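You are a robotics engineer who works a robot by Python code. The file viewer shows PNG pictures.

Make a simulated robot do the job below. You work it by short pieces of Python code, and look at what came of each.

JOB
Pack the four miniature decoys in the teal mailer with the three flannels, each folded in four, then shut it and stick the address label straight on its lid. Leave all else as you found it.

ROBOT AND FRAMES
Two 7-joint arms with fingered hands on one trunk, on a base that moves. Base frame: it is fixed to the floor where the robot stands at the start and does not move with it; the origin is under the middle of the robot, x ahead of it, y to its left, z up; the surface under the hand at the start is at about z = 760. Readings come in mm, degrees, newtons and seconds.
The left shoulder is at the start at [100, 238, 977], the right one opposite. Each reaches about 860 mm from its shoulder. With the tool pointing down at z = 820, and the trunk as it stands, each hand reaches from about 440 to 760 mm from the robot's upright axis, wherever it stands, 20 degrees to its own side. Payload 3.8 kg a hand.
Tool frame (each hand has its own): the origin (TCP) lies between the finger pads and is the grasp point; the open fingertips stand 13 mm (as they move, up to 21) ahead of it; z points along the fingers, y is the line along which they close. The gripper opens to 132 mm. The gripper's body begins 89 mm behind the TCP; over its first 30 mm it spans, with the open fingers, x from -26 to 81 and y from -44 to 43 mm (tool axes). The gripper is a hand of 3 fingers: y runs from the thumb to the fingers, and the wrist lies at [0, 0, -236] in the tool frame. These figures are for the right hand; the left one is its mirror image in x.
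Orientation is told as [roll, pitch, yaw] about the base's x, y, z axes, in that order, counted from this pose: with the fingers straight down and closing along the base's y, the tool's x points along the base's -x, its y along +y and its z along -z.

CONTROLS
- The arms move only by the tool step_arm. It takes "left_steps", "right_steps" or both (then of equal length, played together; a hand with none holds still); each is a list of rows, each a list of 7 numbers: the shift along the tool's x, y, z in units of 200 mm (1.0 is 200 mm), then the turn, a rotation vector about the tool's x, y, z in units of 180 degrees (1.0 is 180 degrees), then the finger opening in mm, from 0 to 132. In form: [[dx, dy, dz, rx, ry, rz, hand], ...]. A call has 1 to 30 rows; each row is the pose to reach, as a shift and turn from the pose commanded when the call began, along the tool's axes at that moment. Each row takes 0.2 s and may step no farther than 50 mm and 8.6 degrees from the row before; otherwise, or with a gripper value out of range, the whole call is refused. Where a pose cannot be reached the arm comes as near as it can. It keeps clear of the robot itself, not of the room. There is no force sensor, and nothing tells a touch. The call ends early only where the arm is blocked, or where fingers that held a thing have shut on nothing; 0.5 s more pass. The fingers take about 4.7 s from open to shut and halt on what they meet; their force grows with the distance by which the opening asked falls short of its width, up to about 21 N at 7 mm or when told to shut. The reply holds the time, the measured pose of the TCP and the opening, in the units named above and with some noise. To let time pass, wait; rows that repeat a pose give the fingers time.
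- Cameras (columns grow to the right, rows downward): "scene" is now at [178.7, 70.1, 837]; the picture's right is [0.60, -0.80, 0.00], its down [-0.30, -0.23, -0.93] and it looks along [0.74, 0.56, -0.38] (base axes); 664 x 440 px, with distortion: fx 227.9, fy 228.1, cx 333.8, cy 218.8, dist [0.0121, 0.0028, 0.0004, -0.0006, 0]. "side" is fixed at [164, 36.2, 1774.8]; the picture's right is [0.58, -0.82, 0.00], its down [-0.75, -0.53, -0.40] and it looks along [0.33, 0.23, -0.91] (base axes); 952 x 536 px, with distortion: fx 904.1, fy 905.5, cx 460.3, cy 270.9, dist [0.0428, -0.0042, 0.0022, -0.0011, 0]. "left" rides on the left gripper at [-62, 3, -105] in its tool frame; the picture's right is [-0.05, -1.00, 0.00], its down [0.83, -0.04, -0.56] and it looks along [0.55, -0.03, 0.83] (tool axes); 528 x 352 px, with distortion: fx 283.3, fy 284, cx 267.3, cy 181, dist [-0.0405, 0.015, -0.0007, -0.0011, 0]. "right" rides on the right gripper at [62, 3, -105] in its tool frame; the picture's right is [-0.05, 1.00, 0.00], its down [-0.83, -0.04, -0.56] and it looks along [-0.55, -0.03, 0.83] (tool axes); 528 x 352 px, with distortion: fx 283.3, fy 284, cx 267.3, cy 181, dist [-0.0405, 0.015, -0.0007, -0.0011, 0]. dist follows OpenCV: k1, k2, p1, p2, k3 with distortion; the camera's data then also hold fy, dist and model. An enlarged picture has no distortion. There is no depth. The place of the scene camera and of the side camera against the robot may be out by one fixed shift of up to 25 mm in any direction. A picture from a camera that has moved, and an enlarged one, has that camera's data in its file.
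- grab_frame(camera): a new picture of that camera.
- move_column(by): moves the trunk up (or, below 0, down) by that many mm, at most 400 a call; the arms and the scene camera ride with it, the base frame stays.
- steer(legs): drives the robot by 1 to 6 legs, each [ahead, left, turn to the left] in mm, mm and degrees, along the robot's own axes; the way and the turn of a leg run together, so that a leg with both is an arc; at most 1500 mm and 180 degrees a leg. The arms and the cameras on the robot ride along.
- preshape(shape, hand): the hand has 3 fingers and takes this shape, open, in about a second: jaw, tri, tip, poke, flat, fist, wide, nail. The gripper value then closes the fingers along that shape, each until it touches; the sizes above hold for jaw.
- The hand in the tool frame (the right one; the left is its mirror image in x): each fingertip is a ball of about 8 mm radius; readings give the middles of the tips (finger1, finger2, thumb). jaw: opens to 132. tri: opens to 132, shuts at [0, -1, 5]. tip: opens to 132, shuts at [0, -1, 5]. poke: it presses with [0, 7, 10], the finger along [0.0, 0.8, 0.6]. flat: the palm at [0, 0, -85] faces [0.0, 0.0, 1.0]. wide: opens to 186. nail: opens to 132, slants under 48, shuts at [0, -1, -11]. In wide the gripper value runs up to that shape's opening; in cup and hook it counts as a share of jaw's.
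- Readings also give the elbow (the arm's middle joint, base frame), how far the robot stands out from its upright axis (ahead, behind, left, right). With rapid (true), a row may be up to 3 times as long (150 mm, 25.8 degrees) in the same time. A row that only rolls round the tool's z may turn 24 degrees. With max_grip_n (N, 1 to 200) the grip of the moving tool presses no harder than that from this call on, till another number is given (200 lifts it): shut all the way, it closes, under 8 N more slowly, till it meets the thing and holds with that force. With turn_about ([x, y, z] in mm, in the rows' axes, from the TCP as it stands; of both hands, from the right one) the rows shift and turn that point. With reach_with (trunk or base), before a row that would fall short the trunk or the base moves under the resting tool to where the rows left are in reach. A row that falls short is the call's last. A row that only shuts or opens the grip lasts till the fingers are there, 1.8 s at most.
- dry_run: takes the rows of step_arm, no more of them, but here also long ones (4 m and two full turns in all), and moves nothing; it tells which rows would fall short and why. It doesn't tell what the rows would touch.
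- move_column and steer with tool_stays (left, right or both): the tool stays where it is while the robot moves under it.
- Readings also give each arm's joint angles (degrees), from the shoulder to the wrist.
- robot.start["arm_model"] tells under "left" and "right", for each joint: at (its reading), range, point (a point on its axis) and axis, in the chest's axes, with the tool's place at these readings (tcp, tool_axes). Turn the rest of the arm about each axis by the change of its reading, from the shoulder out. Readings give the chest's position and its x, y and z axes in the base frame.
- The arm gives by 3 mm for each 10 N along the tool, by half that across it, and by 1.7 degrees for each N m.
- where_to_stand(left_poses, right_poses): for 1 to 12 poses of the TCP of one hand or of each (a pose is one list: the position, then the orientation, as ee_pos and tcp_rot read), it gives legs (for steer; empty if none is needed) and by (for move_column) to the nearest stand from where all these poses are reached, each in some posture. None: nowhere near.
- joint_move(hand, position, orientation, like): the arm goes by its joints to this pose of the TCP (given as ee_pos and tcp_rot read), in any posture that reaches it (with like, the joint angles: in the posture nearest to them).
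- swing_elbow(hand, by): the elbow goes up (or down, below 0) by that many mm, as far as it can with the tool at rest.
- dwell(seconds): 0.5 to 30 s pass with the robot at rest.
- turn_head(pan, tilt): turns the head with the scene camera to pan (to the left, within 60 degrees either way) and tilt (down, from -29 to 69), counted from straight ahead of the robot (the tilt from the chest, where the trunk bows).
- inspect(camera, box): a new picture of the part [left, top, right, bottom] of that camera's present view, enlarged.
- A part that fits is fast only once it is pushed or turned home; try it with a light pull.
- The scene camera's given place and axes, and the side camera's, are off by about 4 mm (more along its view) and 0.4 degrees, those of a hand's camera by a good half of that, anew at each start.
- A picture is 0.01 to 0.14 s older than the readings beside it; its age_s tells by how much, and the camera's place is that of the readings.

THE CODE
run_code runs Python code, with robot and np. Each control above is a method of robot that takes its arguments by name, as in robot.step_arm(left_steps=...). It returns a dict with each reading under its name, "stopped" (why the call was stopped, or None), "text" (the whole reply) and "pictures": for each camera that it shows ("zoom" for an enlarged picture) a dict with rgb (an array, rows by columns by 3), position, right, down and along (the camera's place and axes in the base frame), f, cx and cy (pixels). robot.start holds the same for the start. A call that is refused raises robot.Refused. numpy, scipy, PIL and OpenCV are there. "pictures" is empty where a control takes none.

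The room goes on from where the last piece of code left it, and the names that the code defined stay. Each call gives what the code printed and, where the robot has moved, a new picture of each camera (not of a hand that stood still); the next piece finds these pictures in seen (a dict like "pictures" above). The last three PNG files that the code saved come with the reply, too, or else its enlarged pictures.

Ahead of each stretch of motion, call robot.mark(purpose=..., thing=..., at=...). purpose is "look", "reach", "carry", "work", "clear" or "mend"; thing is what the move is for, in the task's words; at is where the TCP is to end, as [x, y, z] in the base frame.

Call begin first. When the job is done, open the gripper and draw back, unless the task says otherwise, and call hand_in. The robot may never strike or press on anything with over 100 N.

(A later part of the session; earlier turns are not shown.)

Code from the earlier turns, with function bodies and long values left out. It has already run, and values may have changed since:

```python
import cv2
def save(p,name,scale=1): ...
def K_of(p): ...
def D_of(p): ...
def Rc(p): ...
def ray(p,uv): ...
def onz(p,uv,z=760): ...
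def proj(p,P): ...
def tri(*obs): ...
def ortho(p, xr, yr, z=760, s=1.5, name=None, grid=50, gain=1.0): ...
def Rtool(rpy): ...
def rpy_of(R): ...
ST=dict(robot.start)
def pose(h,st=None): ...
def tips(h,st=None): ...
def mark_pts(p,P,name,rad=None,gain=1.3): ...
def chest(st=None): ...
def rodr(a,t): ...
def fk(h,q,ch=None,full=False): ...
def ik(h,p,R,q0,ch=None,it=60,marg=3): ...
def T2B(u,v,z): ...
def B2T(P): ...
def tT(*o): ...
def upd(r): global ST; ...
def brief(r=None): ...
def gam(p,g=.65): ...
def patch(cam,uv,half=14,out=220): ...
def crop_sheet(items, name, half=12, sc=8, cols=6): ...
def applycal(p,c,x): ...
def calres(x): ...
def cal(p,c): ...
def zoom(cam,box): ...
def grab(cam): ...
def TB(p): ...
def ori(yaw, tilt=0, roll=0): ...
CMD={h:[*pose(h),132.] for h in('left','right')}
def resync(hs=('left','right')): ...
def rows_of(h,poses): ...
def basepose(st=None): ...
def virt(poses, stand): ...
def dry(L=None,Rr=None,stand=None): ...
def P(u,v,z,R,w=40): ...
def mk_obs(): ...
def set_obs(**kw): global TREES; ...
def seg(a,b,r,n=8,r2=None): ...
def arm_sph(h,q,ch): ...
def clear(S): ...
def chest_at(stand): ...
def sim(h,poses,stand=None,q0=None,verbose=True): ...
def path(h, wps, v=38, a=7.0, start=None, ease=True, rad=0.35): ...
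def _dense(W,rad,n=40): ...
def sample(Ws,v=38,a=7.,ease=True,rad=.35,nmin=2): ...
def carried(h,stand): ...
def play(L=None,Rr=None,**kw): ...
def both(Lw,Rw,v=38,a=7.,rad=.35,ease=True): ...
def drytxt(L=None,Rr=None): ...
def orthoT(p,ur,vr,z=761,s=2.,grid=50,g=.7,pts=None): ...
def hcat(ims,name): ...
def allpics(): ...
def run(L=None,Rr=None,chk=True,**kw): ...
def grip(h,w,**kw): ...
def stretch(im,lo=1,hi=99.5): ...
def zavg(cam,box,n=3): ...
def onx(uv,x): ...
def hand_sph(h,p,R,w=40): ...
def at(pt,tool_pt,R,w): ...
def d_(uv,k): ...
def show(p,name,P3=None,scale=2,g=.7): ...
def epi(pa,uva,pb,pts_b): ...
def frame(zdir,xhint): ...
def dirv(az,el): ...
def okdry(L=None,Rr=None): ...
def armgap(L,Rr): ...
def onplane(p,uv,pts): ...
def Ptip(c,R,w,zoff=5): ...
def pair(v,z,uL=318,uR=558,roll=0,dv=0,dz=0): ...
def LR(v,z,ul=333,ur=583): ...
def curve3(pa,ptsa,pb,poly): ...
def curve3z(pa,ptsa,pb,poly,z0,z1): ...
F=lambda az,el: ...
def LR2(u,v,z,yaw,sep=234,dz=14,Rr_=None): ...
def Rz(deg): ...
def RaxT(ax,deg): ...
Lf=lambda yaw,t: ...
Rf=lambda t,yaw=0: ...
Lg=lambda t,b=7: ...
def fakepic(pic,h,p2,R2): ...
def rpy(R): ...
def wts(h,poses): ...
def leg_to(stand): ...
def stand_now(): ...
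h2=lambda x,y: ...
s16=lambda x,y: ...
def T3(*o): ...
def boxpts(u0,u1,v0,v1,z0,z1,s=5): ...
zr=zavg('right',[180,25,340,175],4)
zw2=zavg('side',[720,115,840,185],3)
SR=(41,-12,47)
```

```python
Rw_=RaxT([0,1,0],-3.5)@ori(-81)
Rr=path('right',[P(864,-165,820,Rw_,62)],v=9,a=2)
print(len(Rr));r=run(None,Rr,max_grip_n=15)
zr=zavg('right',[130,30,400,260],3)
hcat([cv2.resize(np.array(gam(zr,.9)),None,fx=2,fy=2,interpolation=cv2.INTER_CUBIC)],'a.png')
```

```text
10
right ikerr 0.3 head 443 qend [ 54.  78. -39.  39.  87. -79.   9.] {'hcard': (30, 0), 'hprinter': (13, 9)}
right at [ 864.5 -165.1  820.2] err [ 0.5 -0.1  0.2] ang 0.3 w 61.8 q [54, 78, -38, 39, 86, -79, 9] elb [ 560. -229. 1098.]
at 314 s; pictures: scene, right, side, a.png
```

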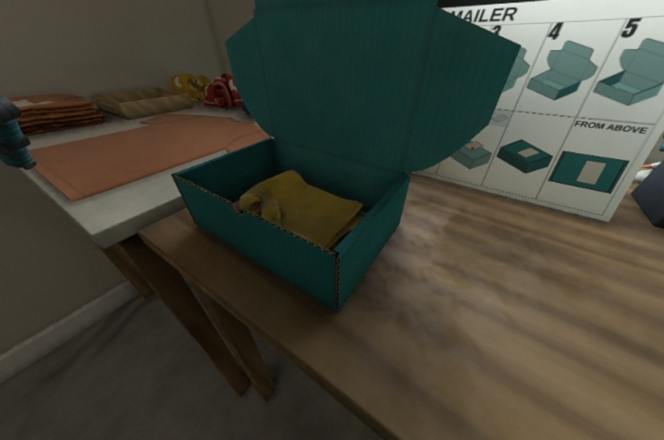

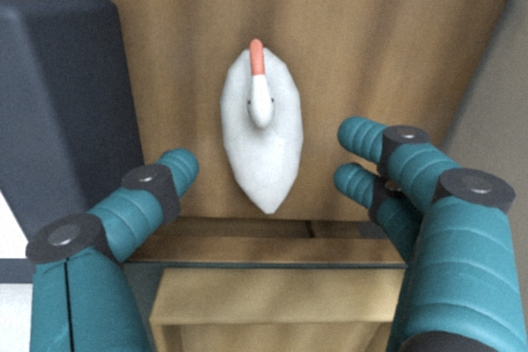

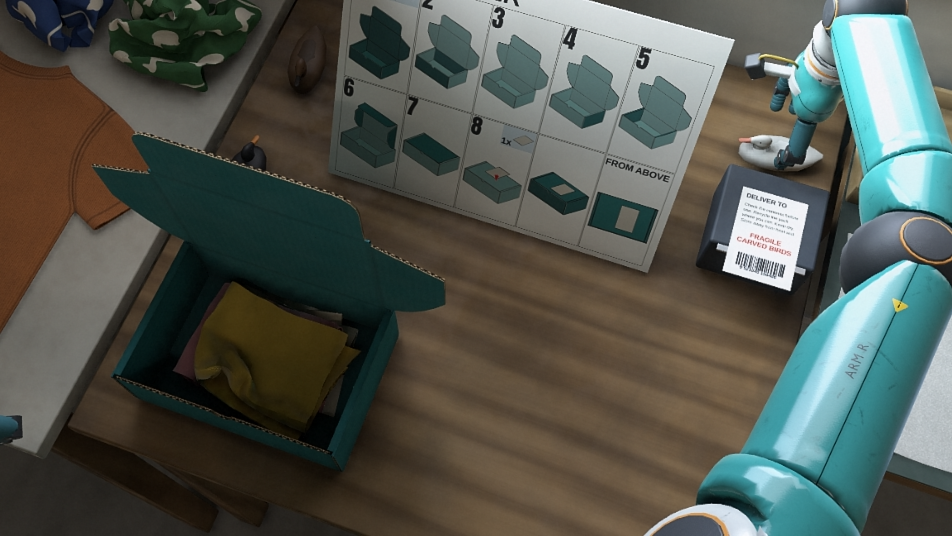

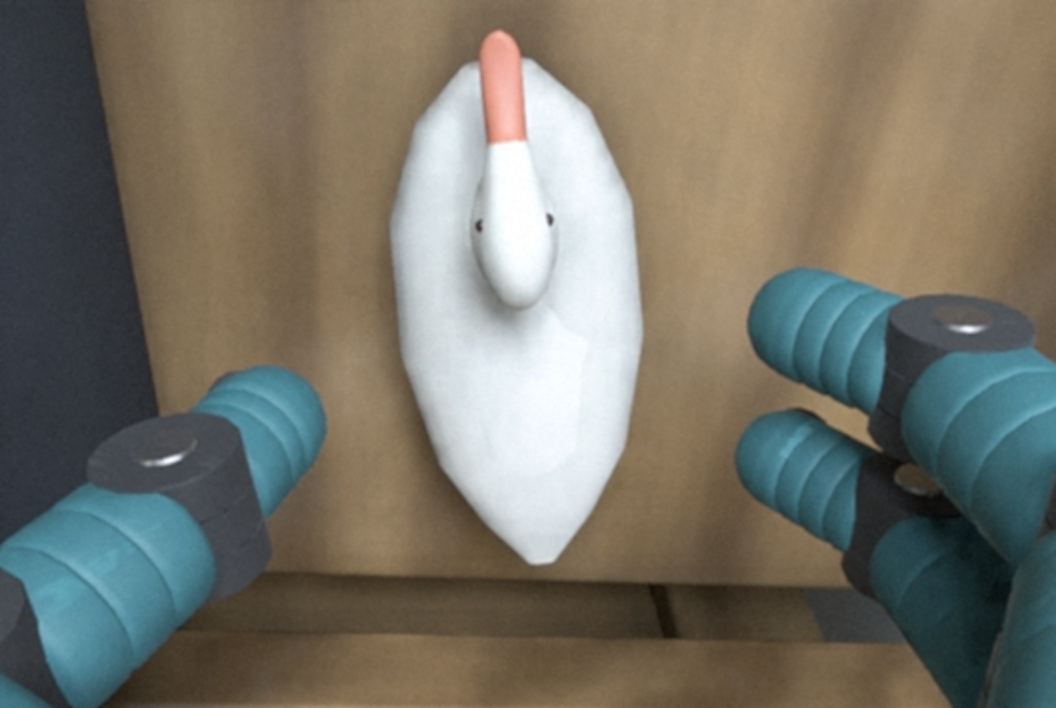

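```python
for z in (773,): print(z,[B2T(onz(zr,h2(*uv),z)).round(1).tolist() for uv in [(391,222),(632,205),(401,352),(643,338),(440,467),(625,448)]])
print(T3((zr,h2(499,31)),(zw2,(161,188))),T3((zr,h2(542,565)),(zw2,(802,320))))
A=np.mean([B2T(onz(zr,h2(*uv),773)) for uv in [(391,222),(632,205),(401,352),(643,338)]],0)
Bc=np.mean([B2T(onz(zr,h2(*uv),773)) for uv in [(401,352),(643,338)]],0)
cw=(A+Bc)/2; cw[2]=773.5; print(cw)
Rr=path('right',[Ptip(cw+[0,0,20],Rw_,62),Ptip(cw,Rw_,62)],v=16)
r=run(None,Rr)
if r:
    grip('right',36,max_grip_n=15)
    zr=zavg('right',[130,30,400,300],2)
    hcat([gam(zr,.9)],'a.png')
```

```text
773 [[841.7, -152.8, 773.0], [884.2, -146.0, 773.0], [844.1, -178.2, 773.0], [890.9, -171.6, 773.0], [852.8, -204.6, 773.0], [891.6, -197.3, 773.0]]
(array([ 857.5, -116.4,  788.6]), [2.1, 2.1]) (array([ 874.7, -220.5,  782.8]), [1.7, 1.7])
[ 866.35548302 -168.54480169  773.5       ]
right ikerr 0.2 head 430 qend [ 55.  72. -39.  31.  85. -75.   5.] {'hprinter': (8, 3)}
right at [ 866.1 -169.   778.2] err [ 0.  -0.5 -0.3] ang 0.3 w 61.8 q [54, 72, -38, 31, 85, -75, 5] elb [ 561. -208. 1075.]
right grip 41.3 [[11.9, 28.2, 5.0], [-12.0, 27.9, 4.6], [0.2, -27.9, 3.3]] err [ 0.1 -0.3  1.3] t 316.4 None
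at 316 s; pictures: scene, right, side, a.png
```

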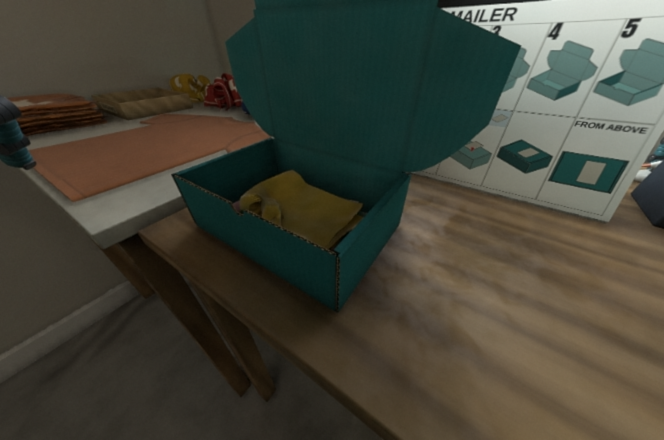

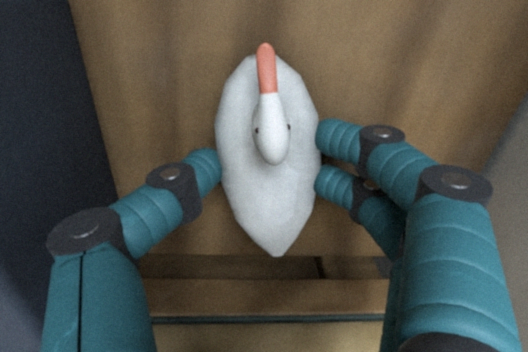

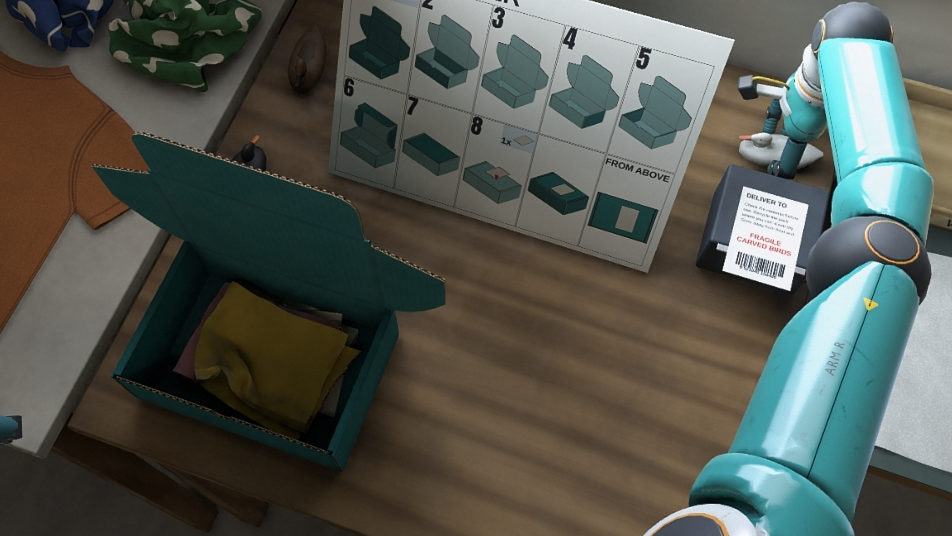

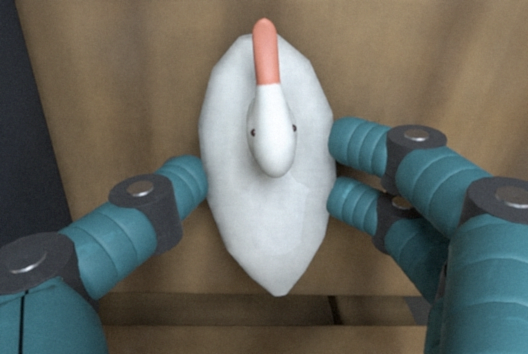

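```python
robot.mark(purpose='carry',thing='white decoy',at=TB([369,297,806]).round().tolist())
Ry_=lambda d: Rz(d)@Rw_
Rw=[P(865,-170,820,Rw_,36),P(845,-178,895,Rw_,36),P(640,-160,900,Ry_(20),36),P(410,20,905,Ry_(58),36),P(372,200,900,Ry_(78),36),P(369,297,880,Ry_(81),36),P(369,297,845,Ry_(81),36)]
Rr=path('right',Rw,v=38)
print(len(Rr));sim('right',Rr+[P(369,297,806,Ry_(81),52)]);armgap([tuple(CMD['left'])]*len(Rr),Rr)
print(dry(None,Rr)['text'][:200])
```

```text
26
right ikerr 141.6 head 175 qend [-65. 146.  68. 124.  76. -34.  43.] {'hbox': (27, 26), 'hlid': (42, 17), 'hcard': (37, 3), 'hprinter': (12, 0)}
arm gap (169, 25) pinch distance [964, 960, 954, 934, 909, 883, 858, 831, 801, 769, 736, 702, 668, 634, 601, 566, 530, 493, 457, 421, 386, 352, 320, 291, 283, 285]
right hand would fall short: row 20, 21, 22, 23, 24, 25, 26 (row 20: joint 1, 2 at its end (1 is at the shoulder); short by 12.0 mm and 1.0 degrees; another posture of the arm reaches the last pose; w
at 316 s; pictures: scene, side
```

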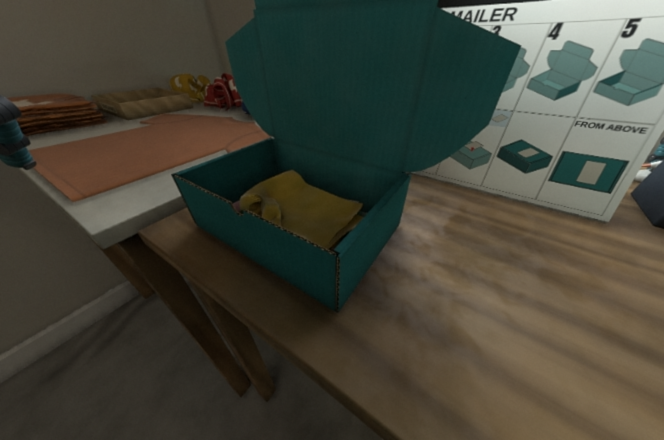

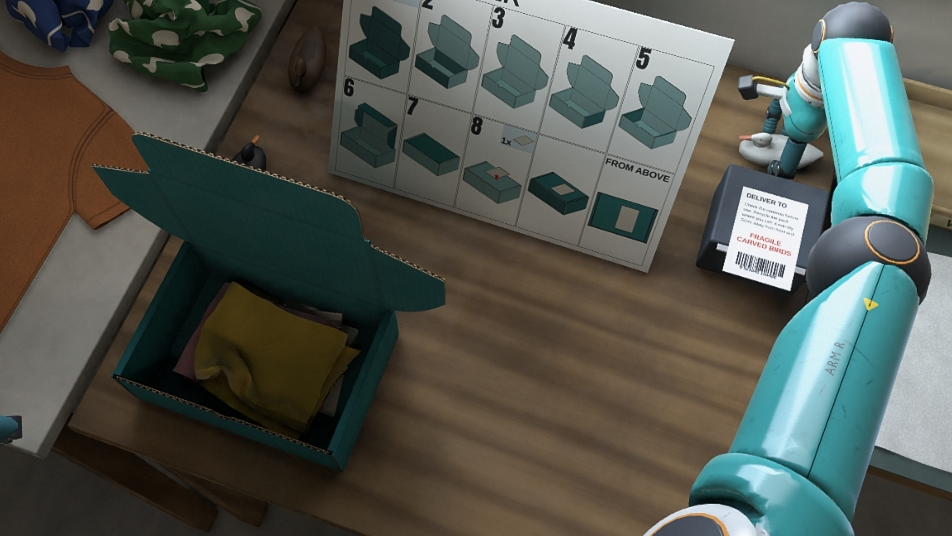

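```python
def tryp(h,W,v=38,a=7.,**kw):
    X=path(h,W,v=v,a=a); n=len(X)
    Xs=[X[i] for i in (range(n) if n<=30 else np.linspace(0,n-1,30).round().astype(int))]
    t=(dry(Xs,None) if h=='left' else dry(None,Xs))['text'].split('\n')[0][:170]
    print(n,t); sim(h,X,**kw); return X
head=[P(865,-170,820,Rw_,36),P(845,-178,895,Rw_,36),P(640,-150,895,Ry_(20),36)]
tail=[P(369,297,880,Ry_(81),36),P(369,297,806,Ry_(81),36)]
X1=tryp('right',head+[P(540,10,860,Ry_(45),36),P(405,75,865,Ry_(65),36),P(378,190,885,Ry_(78),36)]+tail)
X2=tryp('right',head+[P(560,10,960,Ry_(45),36),P(470,100,1035,Ry_(65),36),P(390,200,1000,Ry_(78),36)]+tail)
X3=tryp('right',head+[P(540,0,900,RaxT([0.5,-.86,0],20)@Ry_(45),36),P(405,85,900,RaxT([0.86,-.5,0],-20)@Ry_(65),36),P(378,190,895,RaxT([1,0,0],-10)@Ry_(78),36)]+tail)
for X in (X1,X2):
    q=np.array(ST['right_joint angles']);o=[]
    for p,R,w in X: q,e=ik('right',p,R,q,marg=1);o.append(q.round(0).astype(int).tolist())
    print(o[::3])
```

```text
26 every row is in reach
right ikerr 141.6 head 184 qend [-65. 146.  68. 124.  77. -34.  42.] {'hbox': (25, 19), 'hlid': (21, 16), 'hcard': (35, 3), 'hprinter': (13, 0)}
28 every row is in reach
right ikerr 141.6 head 213 qend [-65. 146.  68. 124.  77. -34.  42.] {'hbox': (30, 27), 'hlid': (21, 18), 'hcard': (36, 3), 'hprinter': (12, 0)}
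27 every row is in reach
right ikerr 141.6 head 197 qend [-65. 146.  68. 124.  77. -34.  42.] {'hbox': (30, 26), 'hlid': (7, 17), 'hcard': (35, 3), 'hprinter': (13, 0)}
[[54, 75, -38, 35, 85, -77, 7], [40, 94, -31, 64, 96, -80, 19], [15, 121, -33, 99, 120, -52, 19], [13, 129, -31, 121, 112, -41, 27], [-23, 128, 15, 126, 99, -45, 41], [-31, 146, 27, 134, 94, -36, 52], [-65, 146, 75, 129, 88, -60, 50], [-65, 146, 78, 123, 91, -50, 35], [-65, 146, 70, 124, 78, -36, 42]]
[[54, 75, -38, 34, 85, -77, 7], [40, 94, -31, 64, 96, -80, 19], [16, 121, -33, 98, 119, -53, 20], [17, 132, -33, 120, 118, -44, 22], [7, 130, -3, 124, 116, -55, 27], [-3, 139, 20, 124, 126, -58, 22], [-23, 146, 51, 119, 125, -63, 25], [-65, 146, 97, 115, 99, -74, 38], [-65, 146, 78, 121, 92, -45, 32], [-65, 146, 68, 124, 77, -34, 42]]
at 316 s; pictures: scene, side
```

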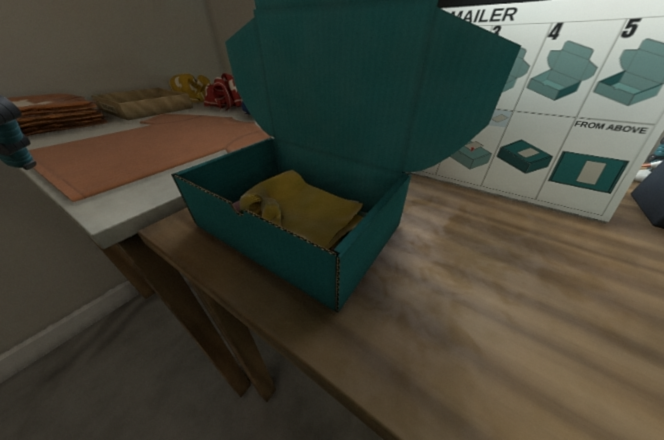

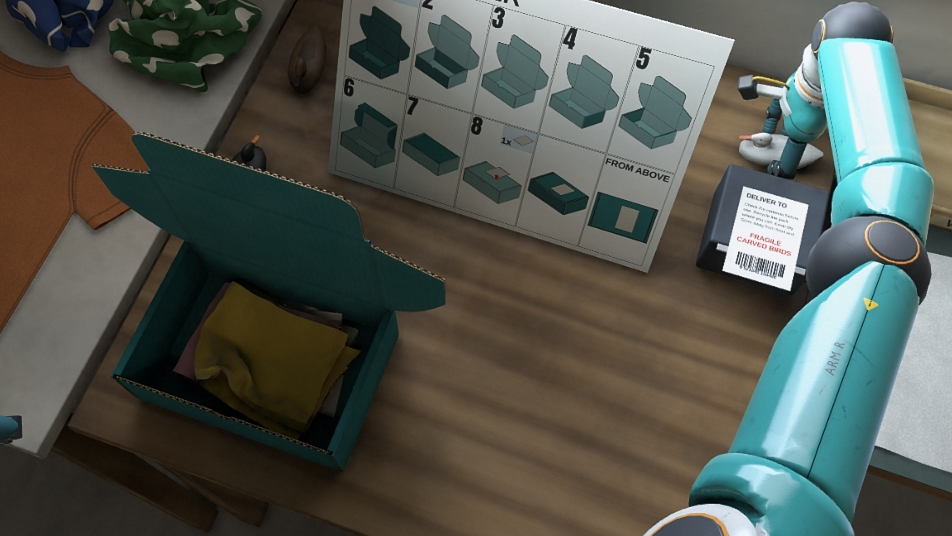

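```python
SG=(40,35,24)
Xa=path('right',[P(865,-170,820,Rw_,36),P(848,-178,895,Rw_,36),P(715,-150,895,Ry_(12),36)],v=30)
print(dry(None,Xa)['text'][:60]); q1=sim('right',Xa)
# posture change while the base moves under the tool
q=q1.copy(); s0=np.array(stand_now())
for t in np.linspace(0,1,12)[1:]:
    q,e=ik('right',Xa[-1][0],Xa[-1][1],q,chest_at(tuple(s0+(np.array(SG)-s0)*t)),marg=1)
print(q.round(0),e)
Xb=path('right',[P(560,-50,890,Ry_(42),36),P(405,70,890,Ry_(68),36),P(374,200,890,Ry_(80),36),P(369,297,878,Ry_(81),36),P(369,297,806,Ry_(81),36)],start=Xa[-1])
q2=sim('right',Xb,stand=SG,q0=q)
print(B2T(fk('right',q2,chest_at(SG),True)[2][3]).round(0))
Xc=path('right',[P(369,290,890,Ry_(81),52),P(385,120,890,ori(-30),56),P(470,40,880,ori(-60),60),P(560,100,860,ori(-80),62),P(560,290,840,ori(-90),62),P(555,290,779,ori(-90),62)],start=Xb[-1])
q3=sim('right',Xc,stand=SG,q0=q2)
```

```text
every row is in reach
right fingertips at the last pose, as 
right ikerr 0.1 head 435 qend [ 20. 117. -33.  97. 115. -57.  24.] {'hcard': (29, 5), 'hprinter': (12, 0)}
[ 63.  71. -34.  79.  77. -95.  20.] 0.0047686097262233254
right ikerr 0.2 head 151 qend [ 83.  13. -65.  88.  63. -94.  19.] {'hbox': (28, 14), 'hlid': (28, 9), 'hcard': (40, 1), 'hprinter': (44, 1), 'alid': (43, 18)}
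[ 440.   -6. 1018.]
right ikerr 0.2 head 169 qend [ 86.   9. -51.  45.  57. -89.  71.] {'hbox': (15, 20), 'hlid': (-4, 11), 'alid': (-4, 20)}
at 316 s; pictures: scene, side
```

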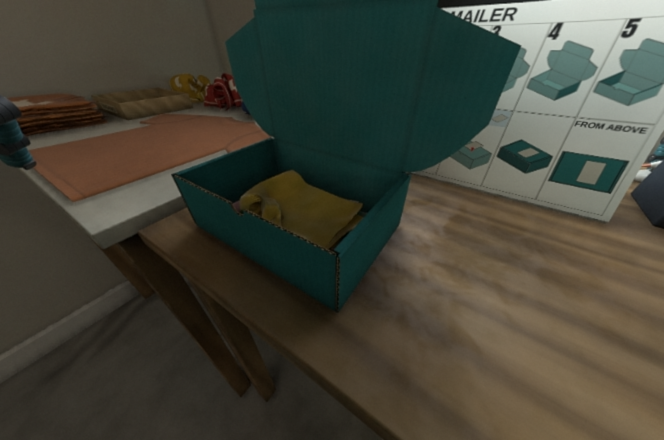

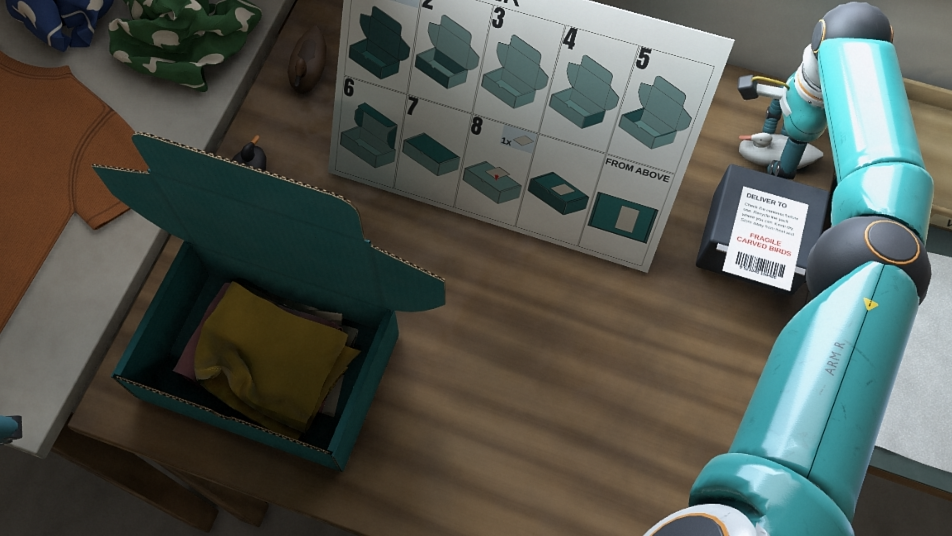

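```python
Xa=path('right',[P(865,-170,820,Rw_,36),P(850,-176,893,Rw_,36),P(760,-160,895,Ry_(8),36)],v=28)
r=run(None,Xa)
print(ST['right_grip_width'])
if r and not r['stopped']:
    print(leg_to(SG))
    r=upd(robot.steer(legs=[leg_to(SG)],tool_stays='both'));resync();brief();print(stand_now())
```

```text
right ikerr 0.3 head 435 qend [ 25. 107. -30.  84. 108. -68.  23.] {'hcard': (30, 5), 'hprinter': (12, 0)}
STOPPED stopped in row 4 (right hand): the held thing left the tool; the commanded pose is now the measured one
t: 317.6
left_ee_pos: [54.6, 549.3, 894.9]
left_tcp_rot: [3.3, -10.2, 44.0]
left_grip_width: 25.0
left_shape: tip
left_fingertips: [[-11.6, 20.9, 4.1], [11.3, 20.5, 6.1], [0.1, -21.5, 3.9]]
left_joint angles: [109.9, 76.8, -101.2, 114.1, -92.8, 62.4, -45.9]
left_elbow: [-239.9, 459.0, 1236.0]
right_ee_pos: [875.8, 56.3, 844.5]
right_tcp_rot: [3.6, -0.4, -66.2]
right_grip_width: 35.5
right_shape: tip
right_fingertips: [[12.5, 25.7, 4.7], [-11.6, 25.7, 4.7], [0.0, -26.5, 3.6]]
right_joint angles: [51.6, 81.1, -35.0, 43.6, 86.9, -80.9, 11.1]
right_elbow: [601.2, -92.9, 1111.0]
right joints allow a turn about the tool's z of: [160.0, -180.0]
trunk travel left (down, up): [-442.0, 40.0]
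robot x, y, heading: [44.3, -0.7, 61.7]
stands out: [550.0, 280.0, 550.0, 750.0]
chest position: [50.9, 11.3, 1146.0]
chest axes: [[0.4561, 0.8409, -0.2914], [-0.879, 0.4768, 0.0001], [0.139, 0.2561, 0.9566]]
head pan, tilt: [-12.0, 37.9]
stopped in row 4 (right hand): the held thing left the tool; the commanded pose is now the measured one
right at [ 860.5 -172.3  844.5] err [0. 0. 0.] ang 0.0 w 35.5 q [52, 81, -35, 44, 87, -81, 11] elb [ 557. -245. 1111.]
35.5
at 318 s; pictures: scene, right, side
```

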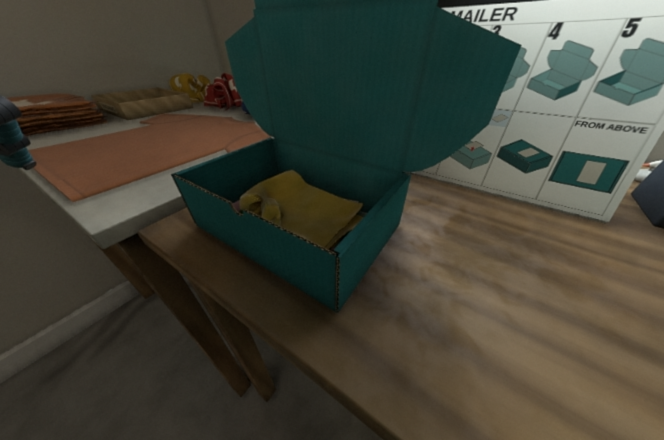

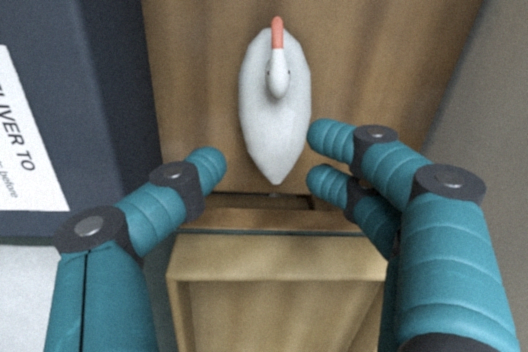

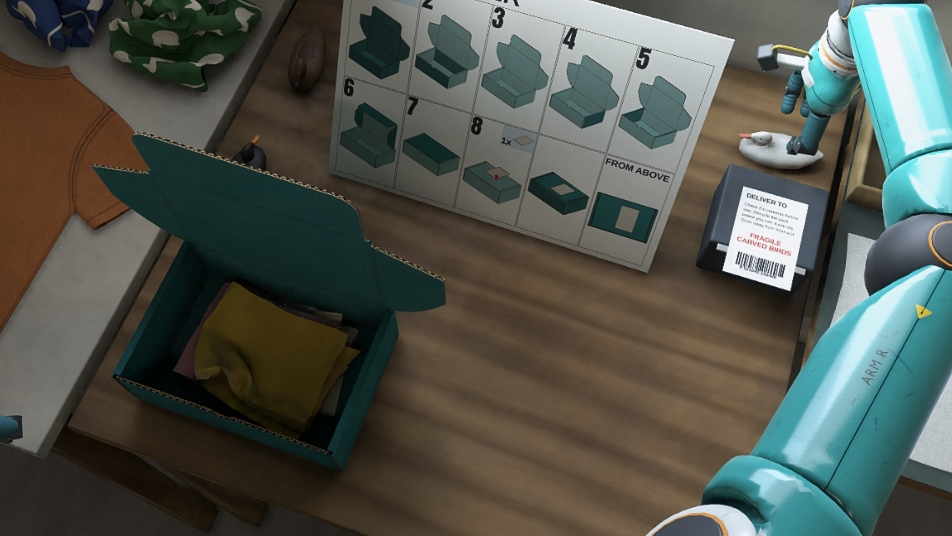

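```python
zr=zavg('right',[190,5,360,195],4);zw3=zavg('side',[720,115,840,185],3)
hcat([cv2.resize(np.array(gam(zr,1.2)),None,fx=2,fy=2,interpolation=cv2.INTER_CUBIC)],'a.png');hcat([gam(zw3,1.0)],'b.png')
zc=zavg('scene',[620,150,664,205],4);hcat([gam(zc,.7)],'c.png')
```

```text
at 318 s; pictures: a.png, b.png, c.png
```

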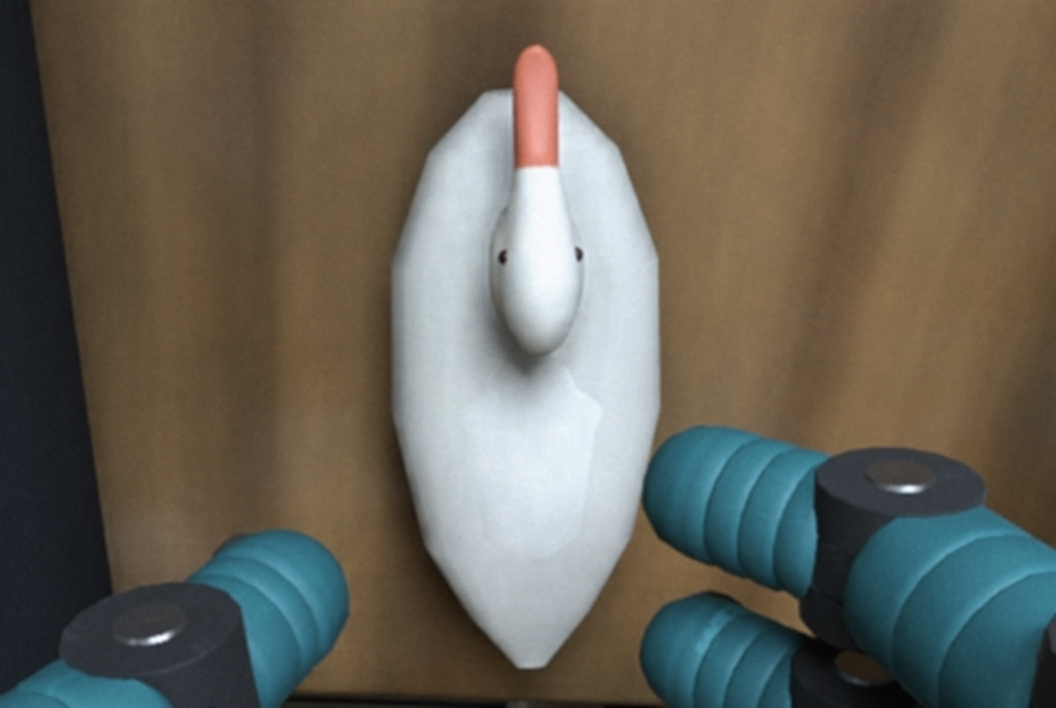

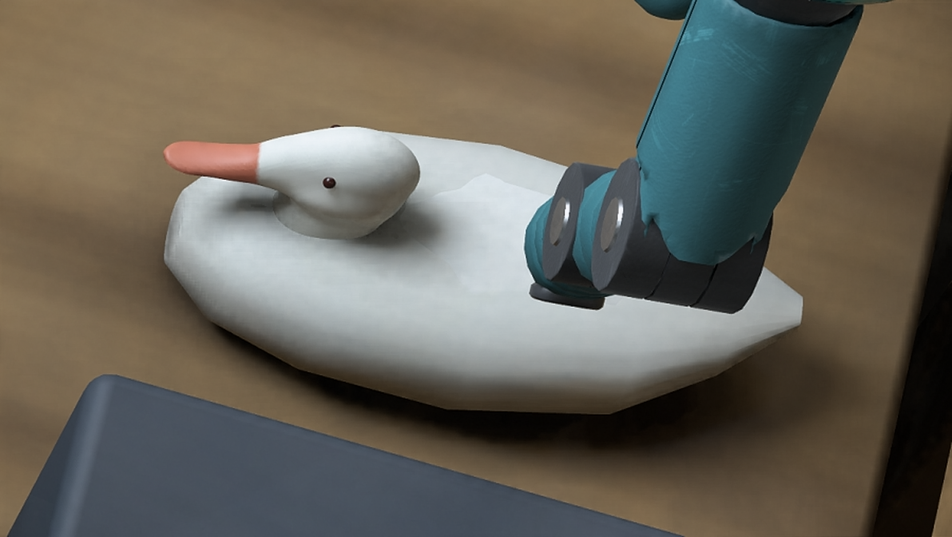

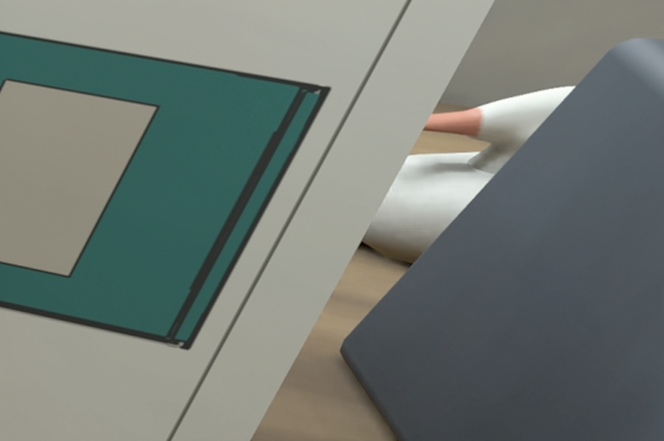

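```python
brief()
print(tips('right'))
```

```text
left T [194.9 516.5 894.9] rot [3.3, -10.2, 44.0] w 25.0 tip q [109.9, 76.8, -101.2, 114.1, -92.8, 62.4, -45.9] elbT [-113.  505. 1236.]
right T [ 860.5 -172.3  844.5] rot [3.6, -0.4, -66.2] w 35.5 tip q [51.6, 81.1, -35.0, 43.6, 86.9, -80.9, 11.1] elbT [ 557. -245. 1111.]
t 317.6 base [44.3, -0.7, 61.7] chest [50.9, 11.3, 1146.0] [0.4561, 0.8409, -0.2914] stopped stopped in row 4 (right hand): the held thing left the tool; the commanded pose is now the measured one
[[894.50255721  78.18680406 841.33579996]
 [904.22776185  56.13681342 841.50404833]
 [851.82304632  45.68479299 839.24328312]]
at 318 s; pictures: none, as the robot has not moved
```

```python
pr=grab('right'); 
show(pr,'/tmp/a.png',scale=2)
sd=grab('side')
uv=proj(sd,TB([869,-168,785]))[0]; print(uv)
zs=zavg('side',[uv[0]-50,uv[1]-40,uv[0]+50,uv[1]+40],4)
show(zs,'/tmp/b.png',scale=1)
print(zs['rgb'].shape, zr['rgb'].shape)
show(zr,'/tmp/c.png',scale=2)
```

```text
[781.96562556 146.1565133 ]
(537, 952, 3) (354, 528, 3)
at 318 s; pictures: a.png, b.png, c.png
```

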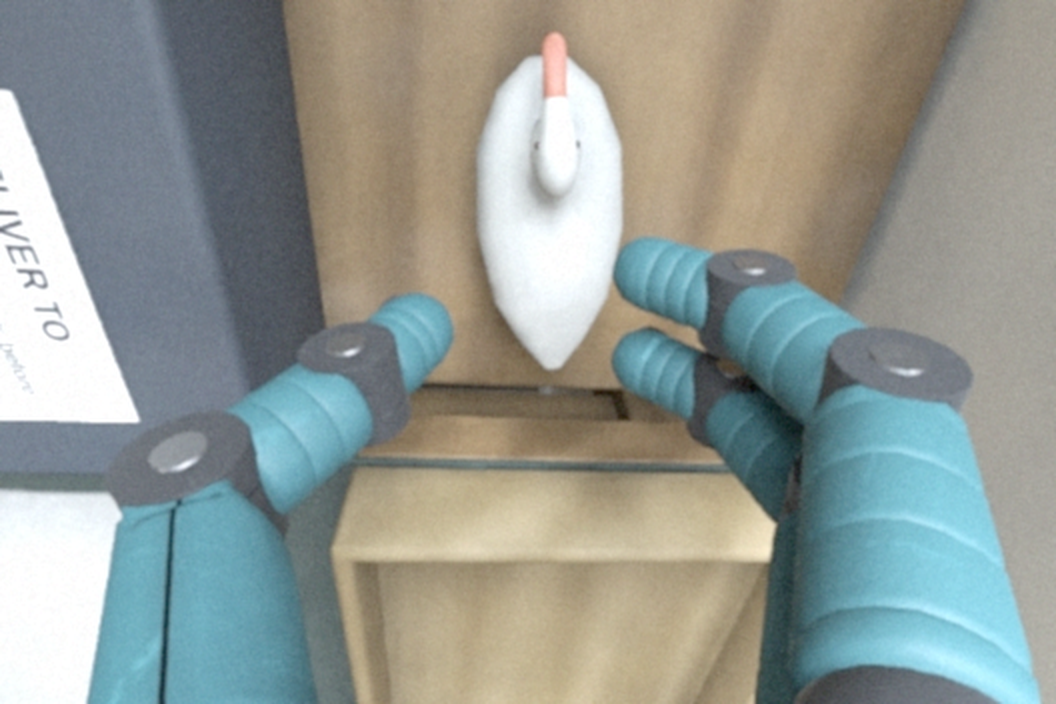

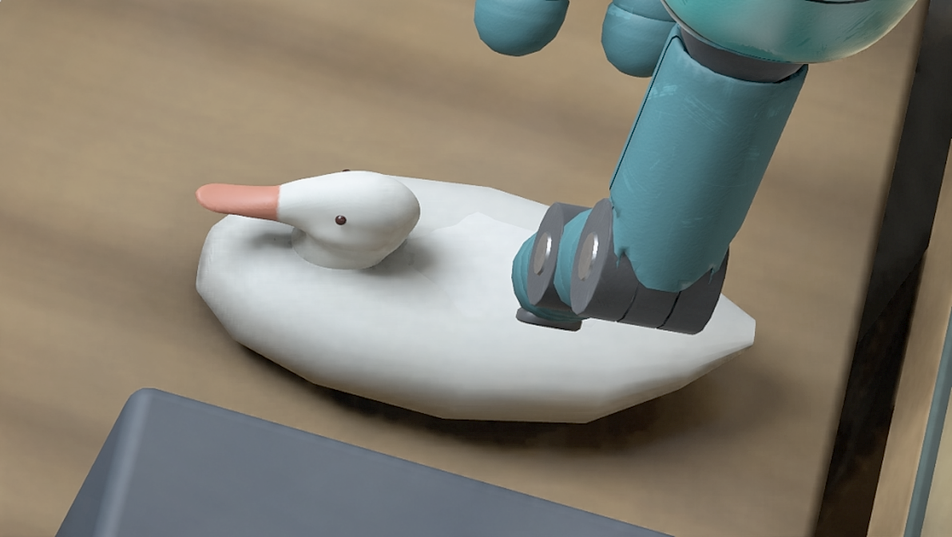

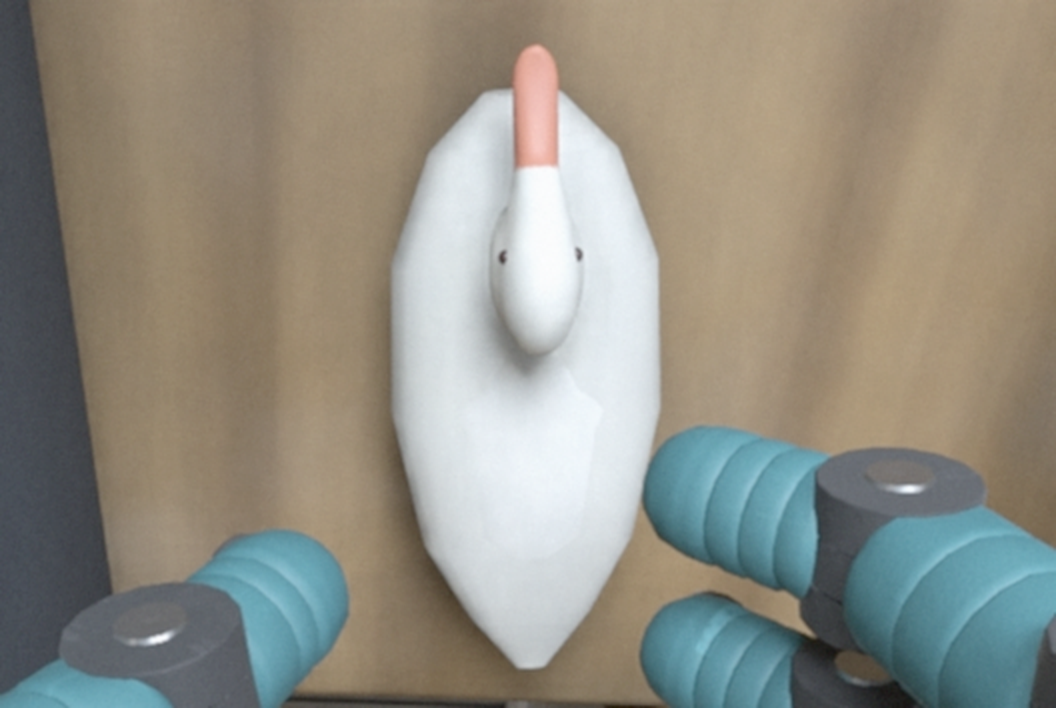

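```python
h=lambda x,y:((x+.5)/2-.5,(y+.5)/2-.5)
for nm,a,b in(('bill',(536,45),(197,194)),('eye',(503,257),(341,220)),('tail',(530,668),(755,330)),('billbase',(536,166),(279,196)),('eye2',(579,254),(346,172))):
    print(nm,T3((zr,h(*a)),(zs,b)))
for z in (768,772,776):
    print(z,[B2T(onz(zr,h(*a),z)).round(1).tolist() for a in((392,262),(658,256),(393,412),(660,410),(428,552),(630,550),(428,152),(620,148))])
for b in((587,422),(445,418),(315,383),(235,343),(690,380),(490,187)):
    print(b,[B2T(onz(zs,b,z)).round(1).tolist() for z in(764,768,772,776)])
print(B2T(zr['position']),B2T(zs['position']))
print([B2T(t).round(1) for t in tips('right')])
```

```text
bill (array([ 864.8, -115.4,  787.5]), [1.9, 1.9])
eye (array([ 861.9, -140.7,  797.7]), [2.0, 2.0])
tail (array([ 876.2, -219.9,  783.5]), [1.5, 1.5])
billbase (array([ 865.7, -129.3,  793.6]), [2.0, 2.0])
eye2 (array([ 872.4, -139.3,  797.8]), [2.0, 2.0])
768 [[846.6, -151.8, 768.0], [891.1, -146.7, 768.0], [848.1, -177.8, 768.0], [896.7, -173.4, 768.0], [856.3, -205.8, 768.0], [896.3, -202.5, 768.0], [851.4, -134.6, 768.0], [881.8, -131.0, 768.0]]
772 [[846.6, -150.8, 772.0], [890.1, -145.9, 772.0], [848.1, -176.3, 772.0], [895.6, -172.0, 772.0], [856.2, -203.6, 772.0], [895.2, -200.4, 772.0], [851.3, -134.0, 772.0], [881.0, -130.5, 772.0]]
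776 [[846.6, -149.9, 776.0], [889.2, -145.1, 776.0], [848.1, -174.7, 776.0], [894.5, -170.6, 776.0], [856.0, -201.5, 776.0], [894.1, -198.3, 776.0], [851.2, -133.4, 776.0], [880.3, -130.0, 776.0]]
(587, 422) [[857.8, -197.3, 764.0], [855.0, -196.5, 768.0], [852.3, -195.7, 772.0], [849.5, -194.9, 776.0]]
(445, 418) [[849.3, -171.8, 764.0], [846.6, -171.1, 768.0], [843.9, -170.4, 772.0], [841.1, -169.7, 776.0]]
(315, 383) [[848.3, -147.0, 764.0], [845.6, -146.4, 768.0], [842.9, -145.8, 772.0], [840.1, -145.2, 776.0]]
(235, 343) [[851.7, -130.7, 764.0], [848.9, -130.2, 768.0], [846.2, -129.7, 772.0], [843.4, -129.1, 776.0]]
(690, 380) [[873.7, -213.7, 764.0], [870.8, -212.9, 768.0], [868.0, -212.0, 772.0], [865.2, -211.1, 776.0]]
(490, 187) [[902.9, -168.9, 764.0], [900.0, -168.3, 768.0], [897.0, -167.6, 772.0], [894.1, -166.9, 776.0]]
[ 847.72069191 -108.96589348  949.63330966] [ 160.70371028    2.18761865 1769.10816412]
[array([ 884.3, -156. ,  841.3]), array([ 887.9, -179.8,  841.5]), array([ 834.6, -176.3,  839.2])]
at 318 s; pictures: none, as the robot has not moved
```

```python
Rw_=RaxT([0,1,0],-2.2)@ori(-83)
W=[Ptip([868.5,-163,806],Rw_,62),Ptip([870,-162.5,768.5],Rw_,62)]
X=path('right',W,v=14)
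X=[(p,R,62) for p,R,w in X]
print(len(X),[B2T(x[0]).round(0).tolist() for x in X])
sim('right',X); print(dry(None,X)['text'][:200])
```

```text
7 [[862.0, -170.0, 838.0], [865.0, -167.0, 826.0], [867.0, -164.0, 814.0], [869.0, -163.0, 801.0], [869.0, -163.0, 788.0], [870.0, -163.0, 778.0], [870.0, -162.0, 773.0]]
right ikerr 0.3 head 412 qend [ 63.  66. -39.  15.  81. -76.  -2.] {'hprinter': (12, 4)}
every row is in reach
right fingertips at the last pose, as now bent (base frame): [[902.0, 89.0, 769.0], [911.0, 67.0, 770.0], [857.0, 58.0, 768.0]]
at 318 s; pictures: scene, side
```

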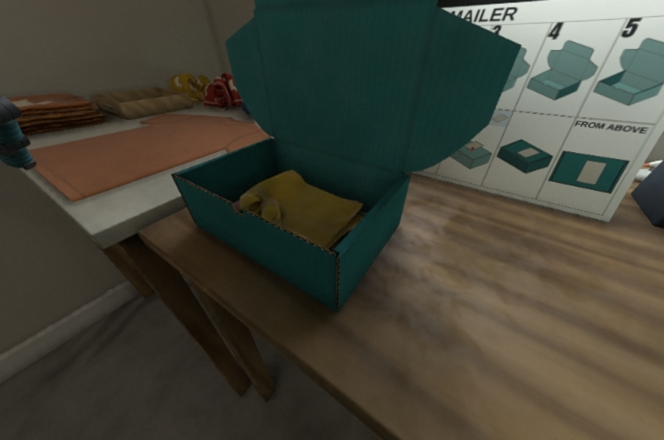

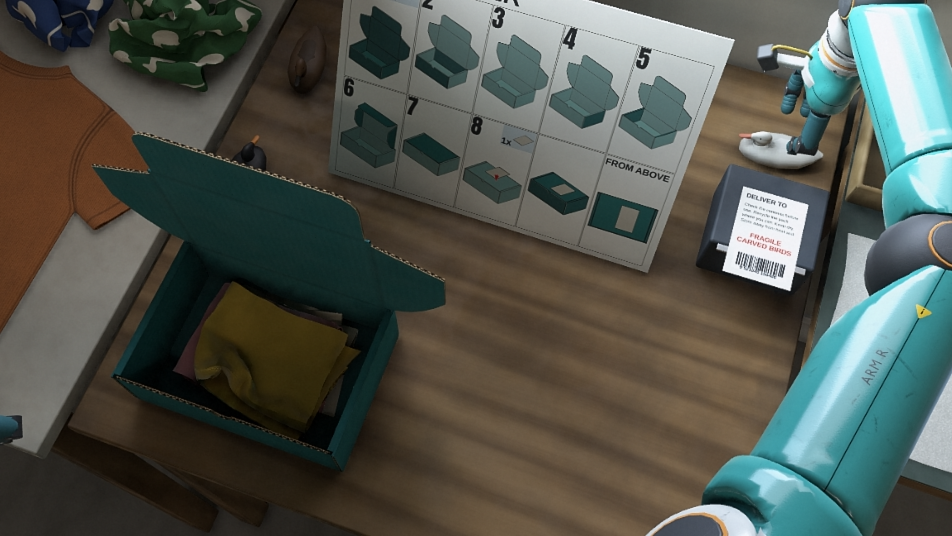

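```python
X=path('right',W,v=11); X=[(p,R,62) for p,R,w in X]
robot.mark(purpose='mend',thing='white miniature decoy',at=X[-1][0].tolist())
play(None,X)
print([B2T(t).round(1) for t in tips('right')])
pr2=zavg('right',[130,0,430,200],3)
show(pr2,'/tmp/a.png',scale=2)
zs2=zavg('side',[uv[0]-50,uv[1]-40,uv[0]+50,uv[1]+40],3); show(zs2,'/tmp/b.png',P3=tips('right'),scale=1)
```

```text
right at [ 869.2 -162.7  774.9] err [-0.6 -0.2  1.4] ang 0.1 w 61.4 q [62, 66, -38, 16, 81, -76, -1] elb [ 568. -165. 1074.]
[array([ 907.3, -145.9,  771.2]), array([ 909.9, -170.4,  771.8]), array([ 830. , -167.2,  769.1])]
at 320 s; pictures: scene, right, side, a.png, b.png
```

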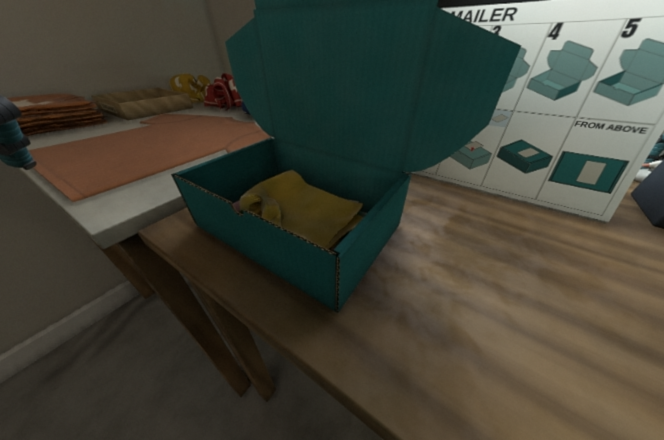

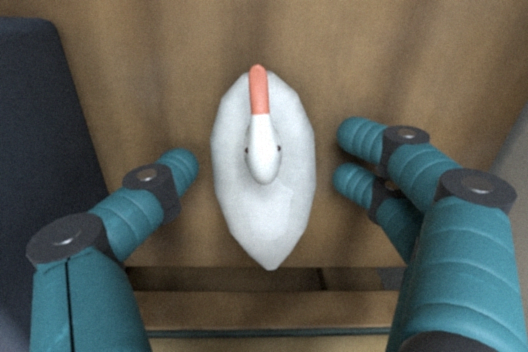

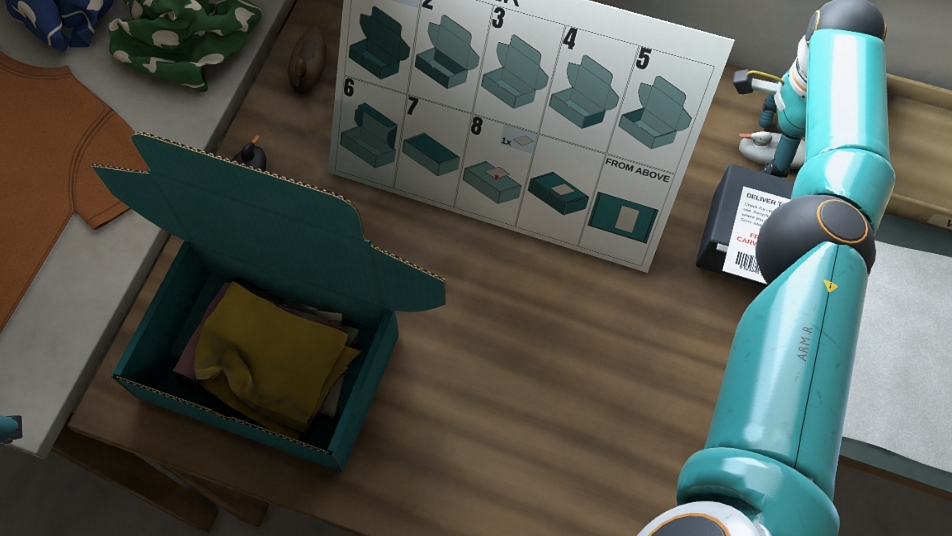

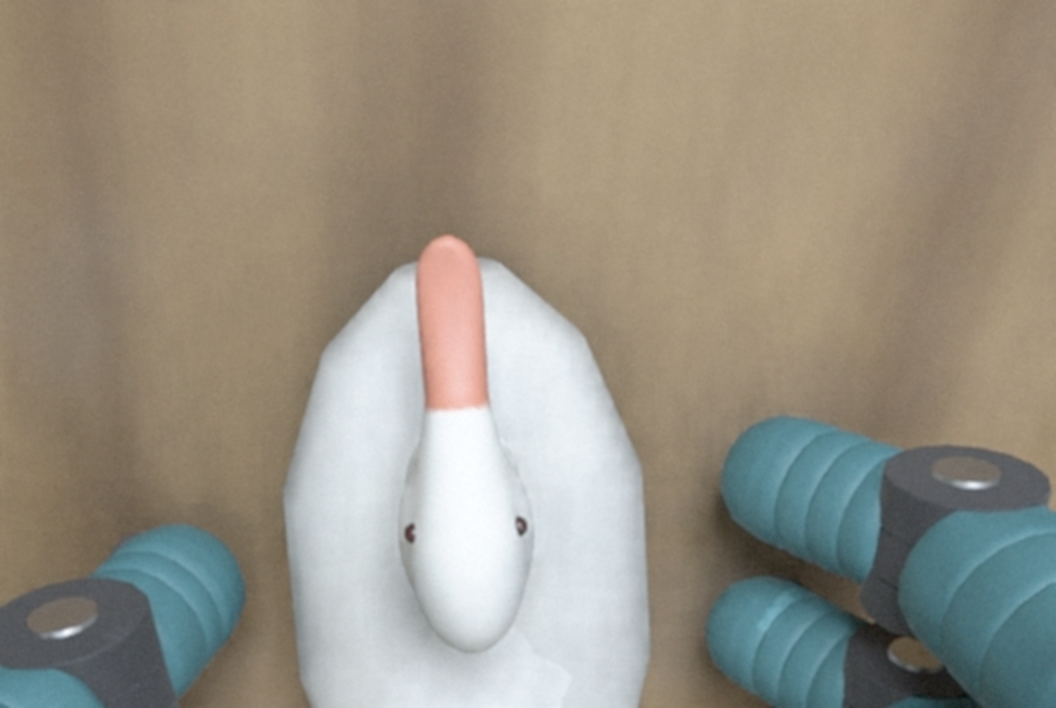

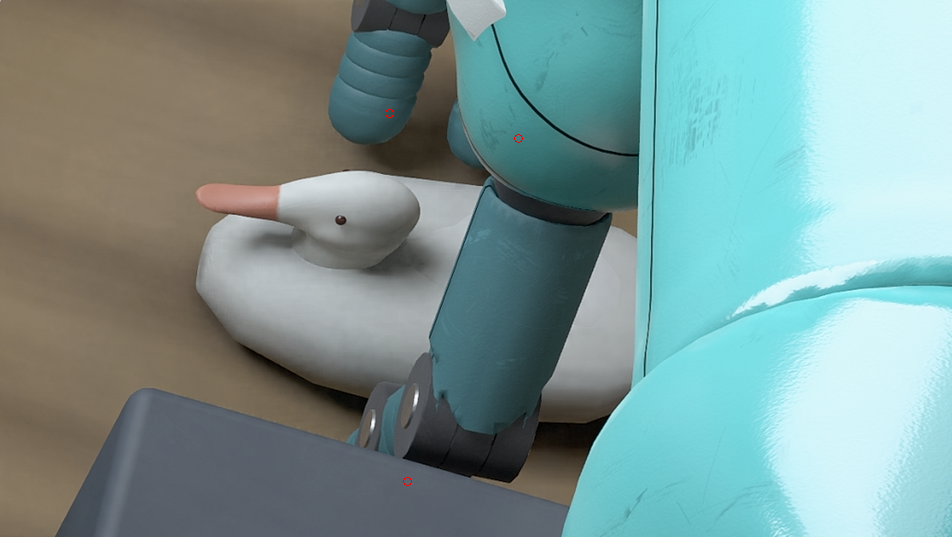

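```python
robot.mark(purpose='reach',thing='white miniature decoy',at=CMD['right'][0].tolist())
grip('right',0,max_grip_n=20)
print([B2T(t).round(1) for t in tips('right')])
pr3=zavg('right',[130,50,430,290],3)
show(pr3,'/tmp/a.png',scale=2)
zs3=zavg('side',[uv[0]-50,uv[1]-40,uv[0]+50,uv[1]+40],3); show(zs3,'/tmp/b.png',P3=tips('right'),scale=1)
```

```text
right grip 41.3 [[12.0, 26.0, 4.3], [-12.0, 27.6, 5.1], [0.1, -30.7, 4.1]] err [-0.5  0.4  1.2] t 321.3 None
[array([ 893.8, -147.1,  771.4]), array([ 898.3, -170.7,  770.7]), array([ 839. , -165.7,  769.4])]
at 321 s; pictures: scene, right, side, a.png, b.png
```

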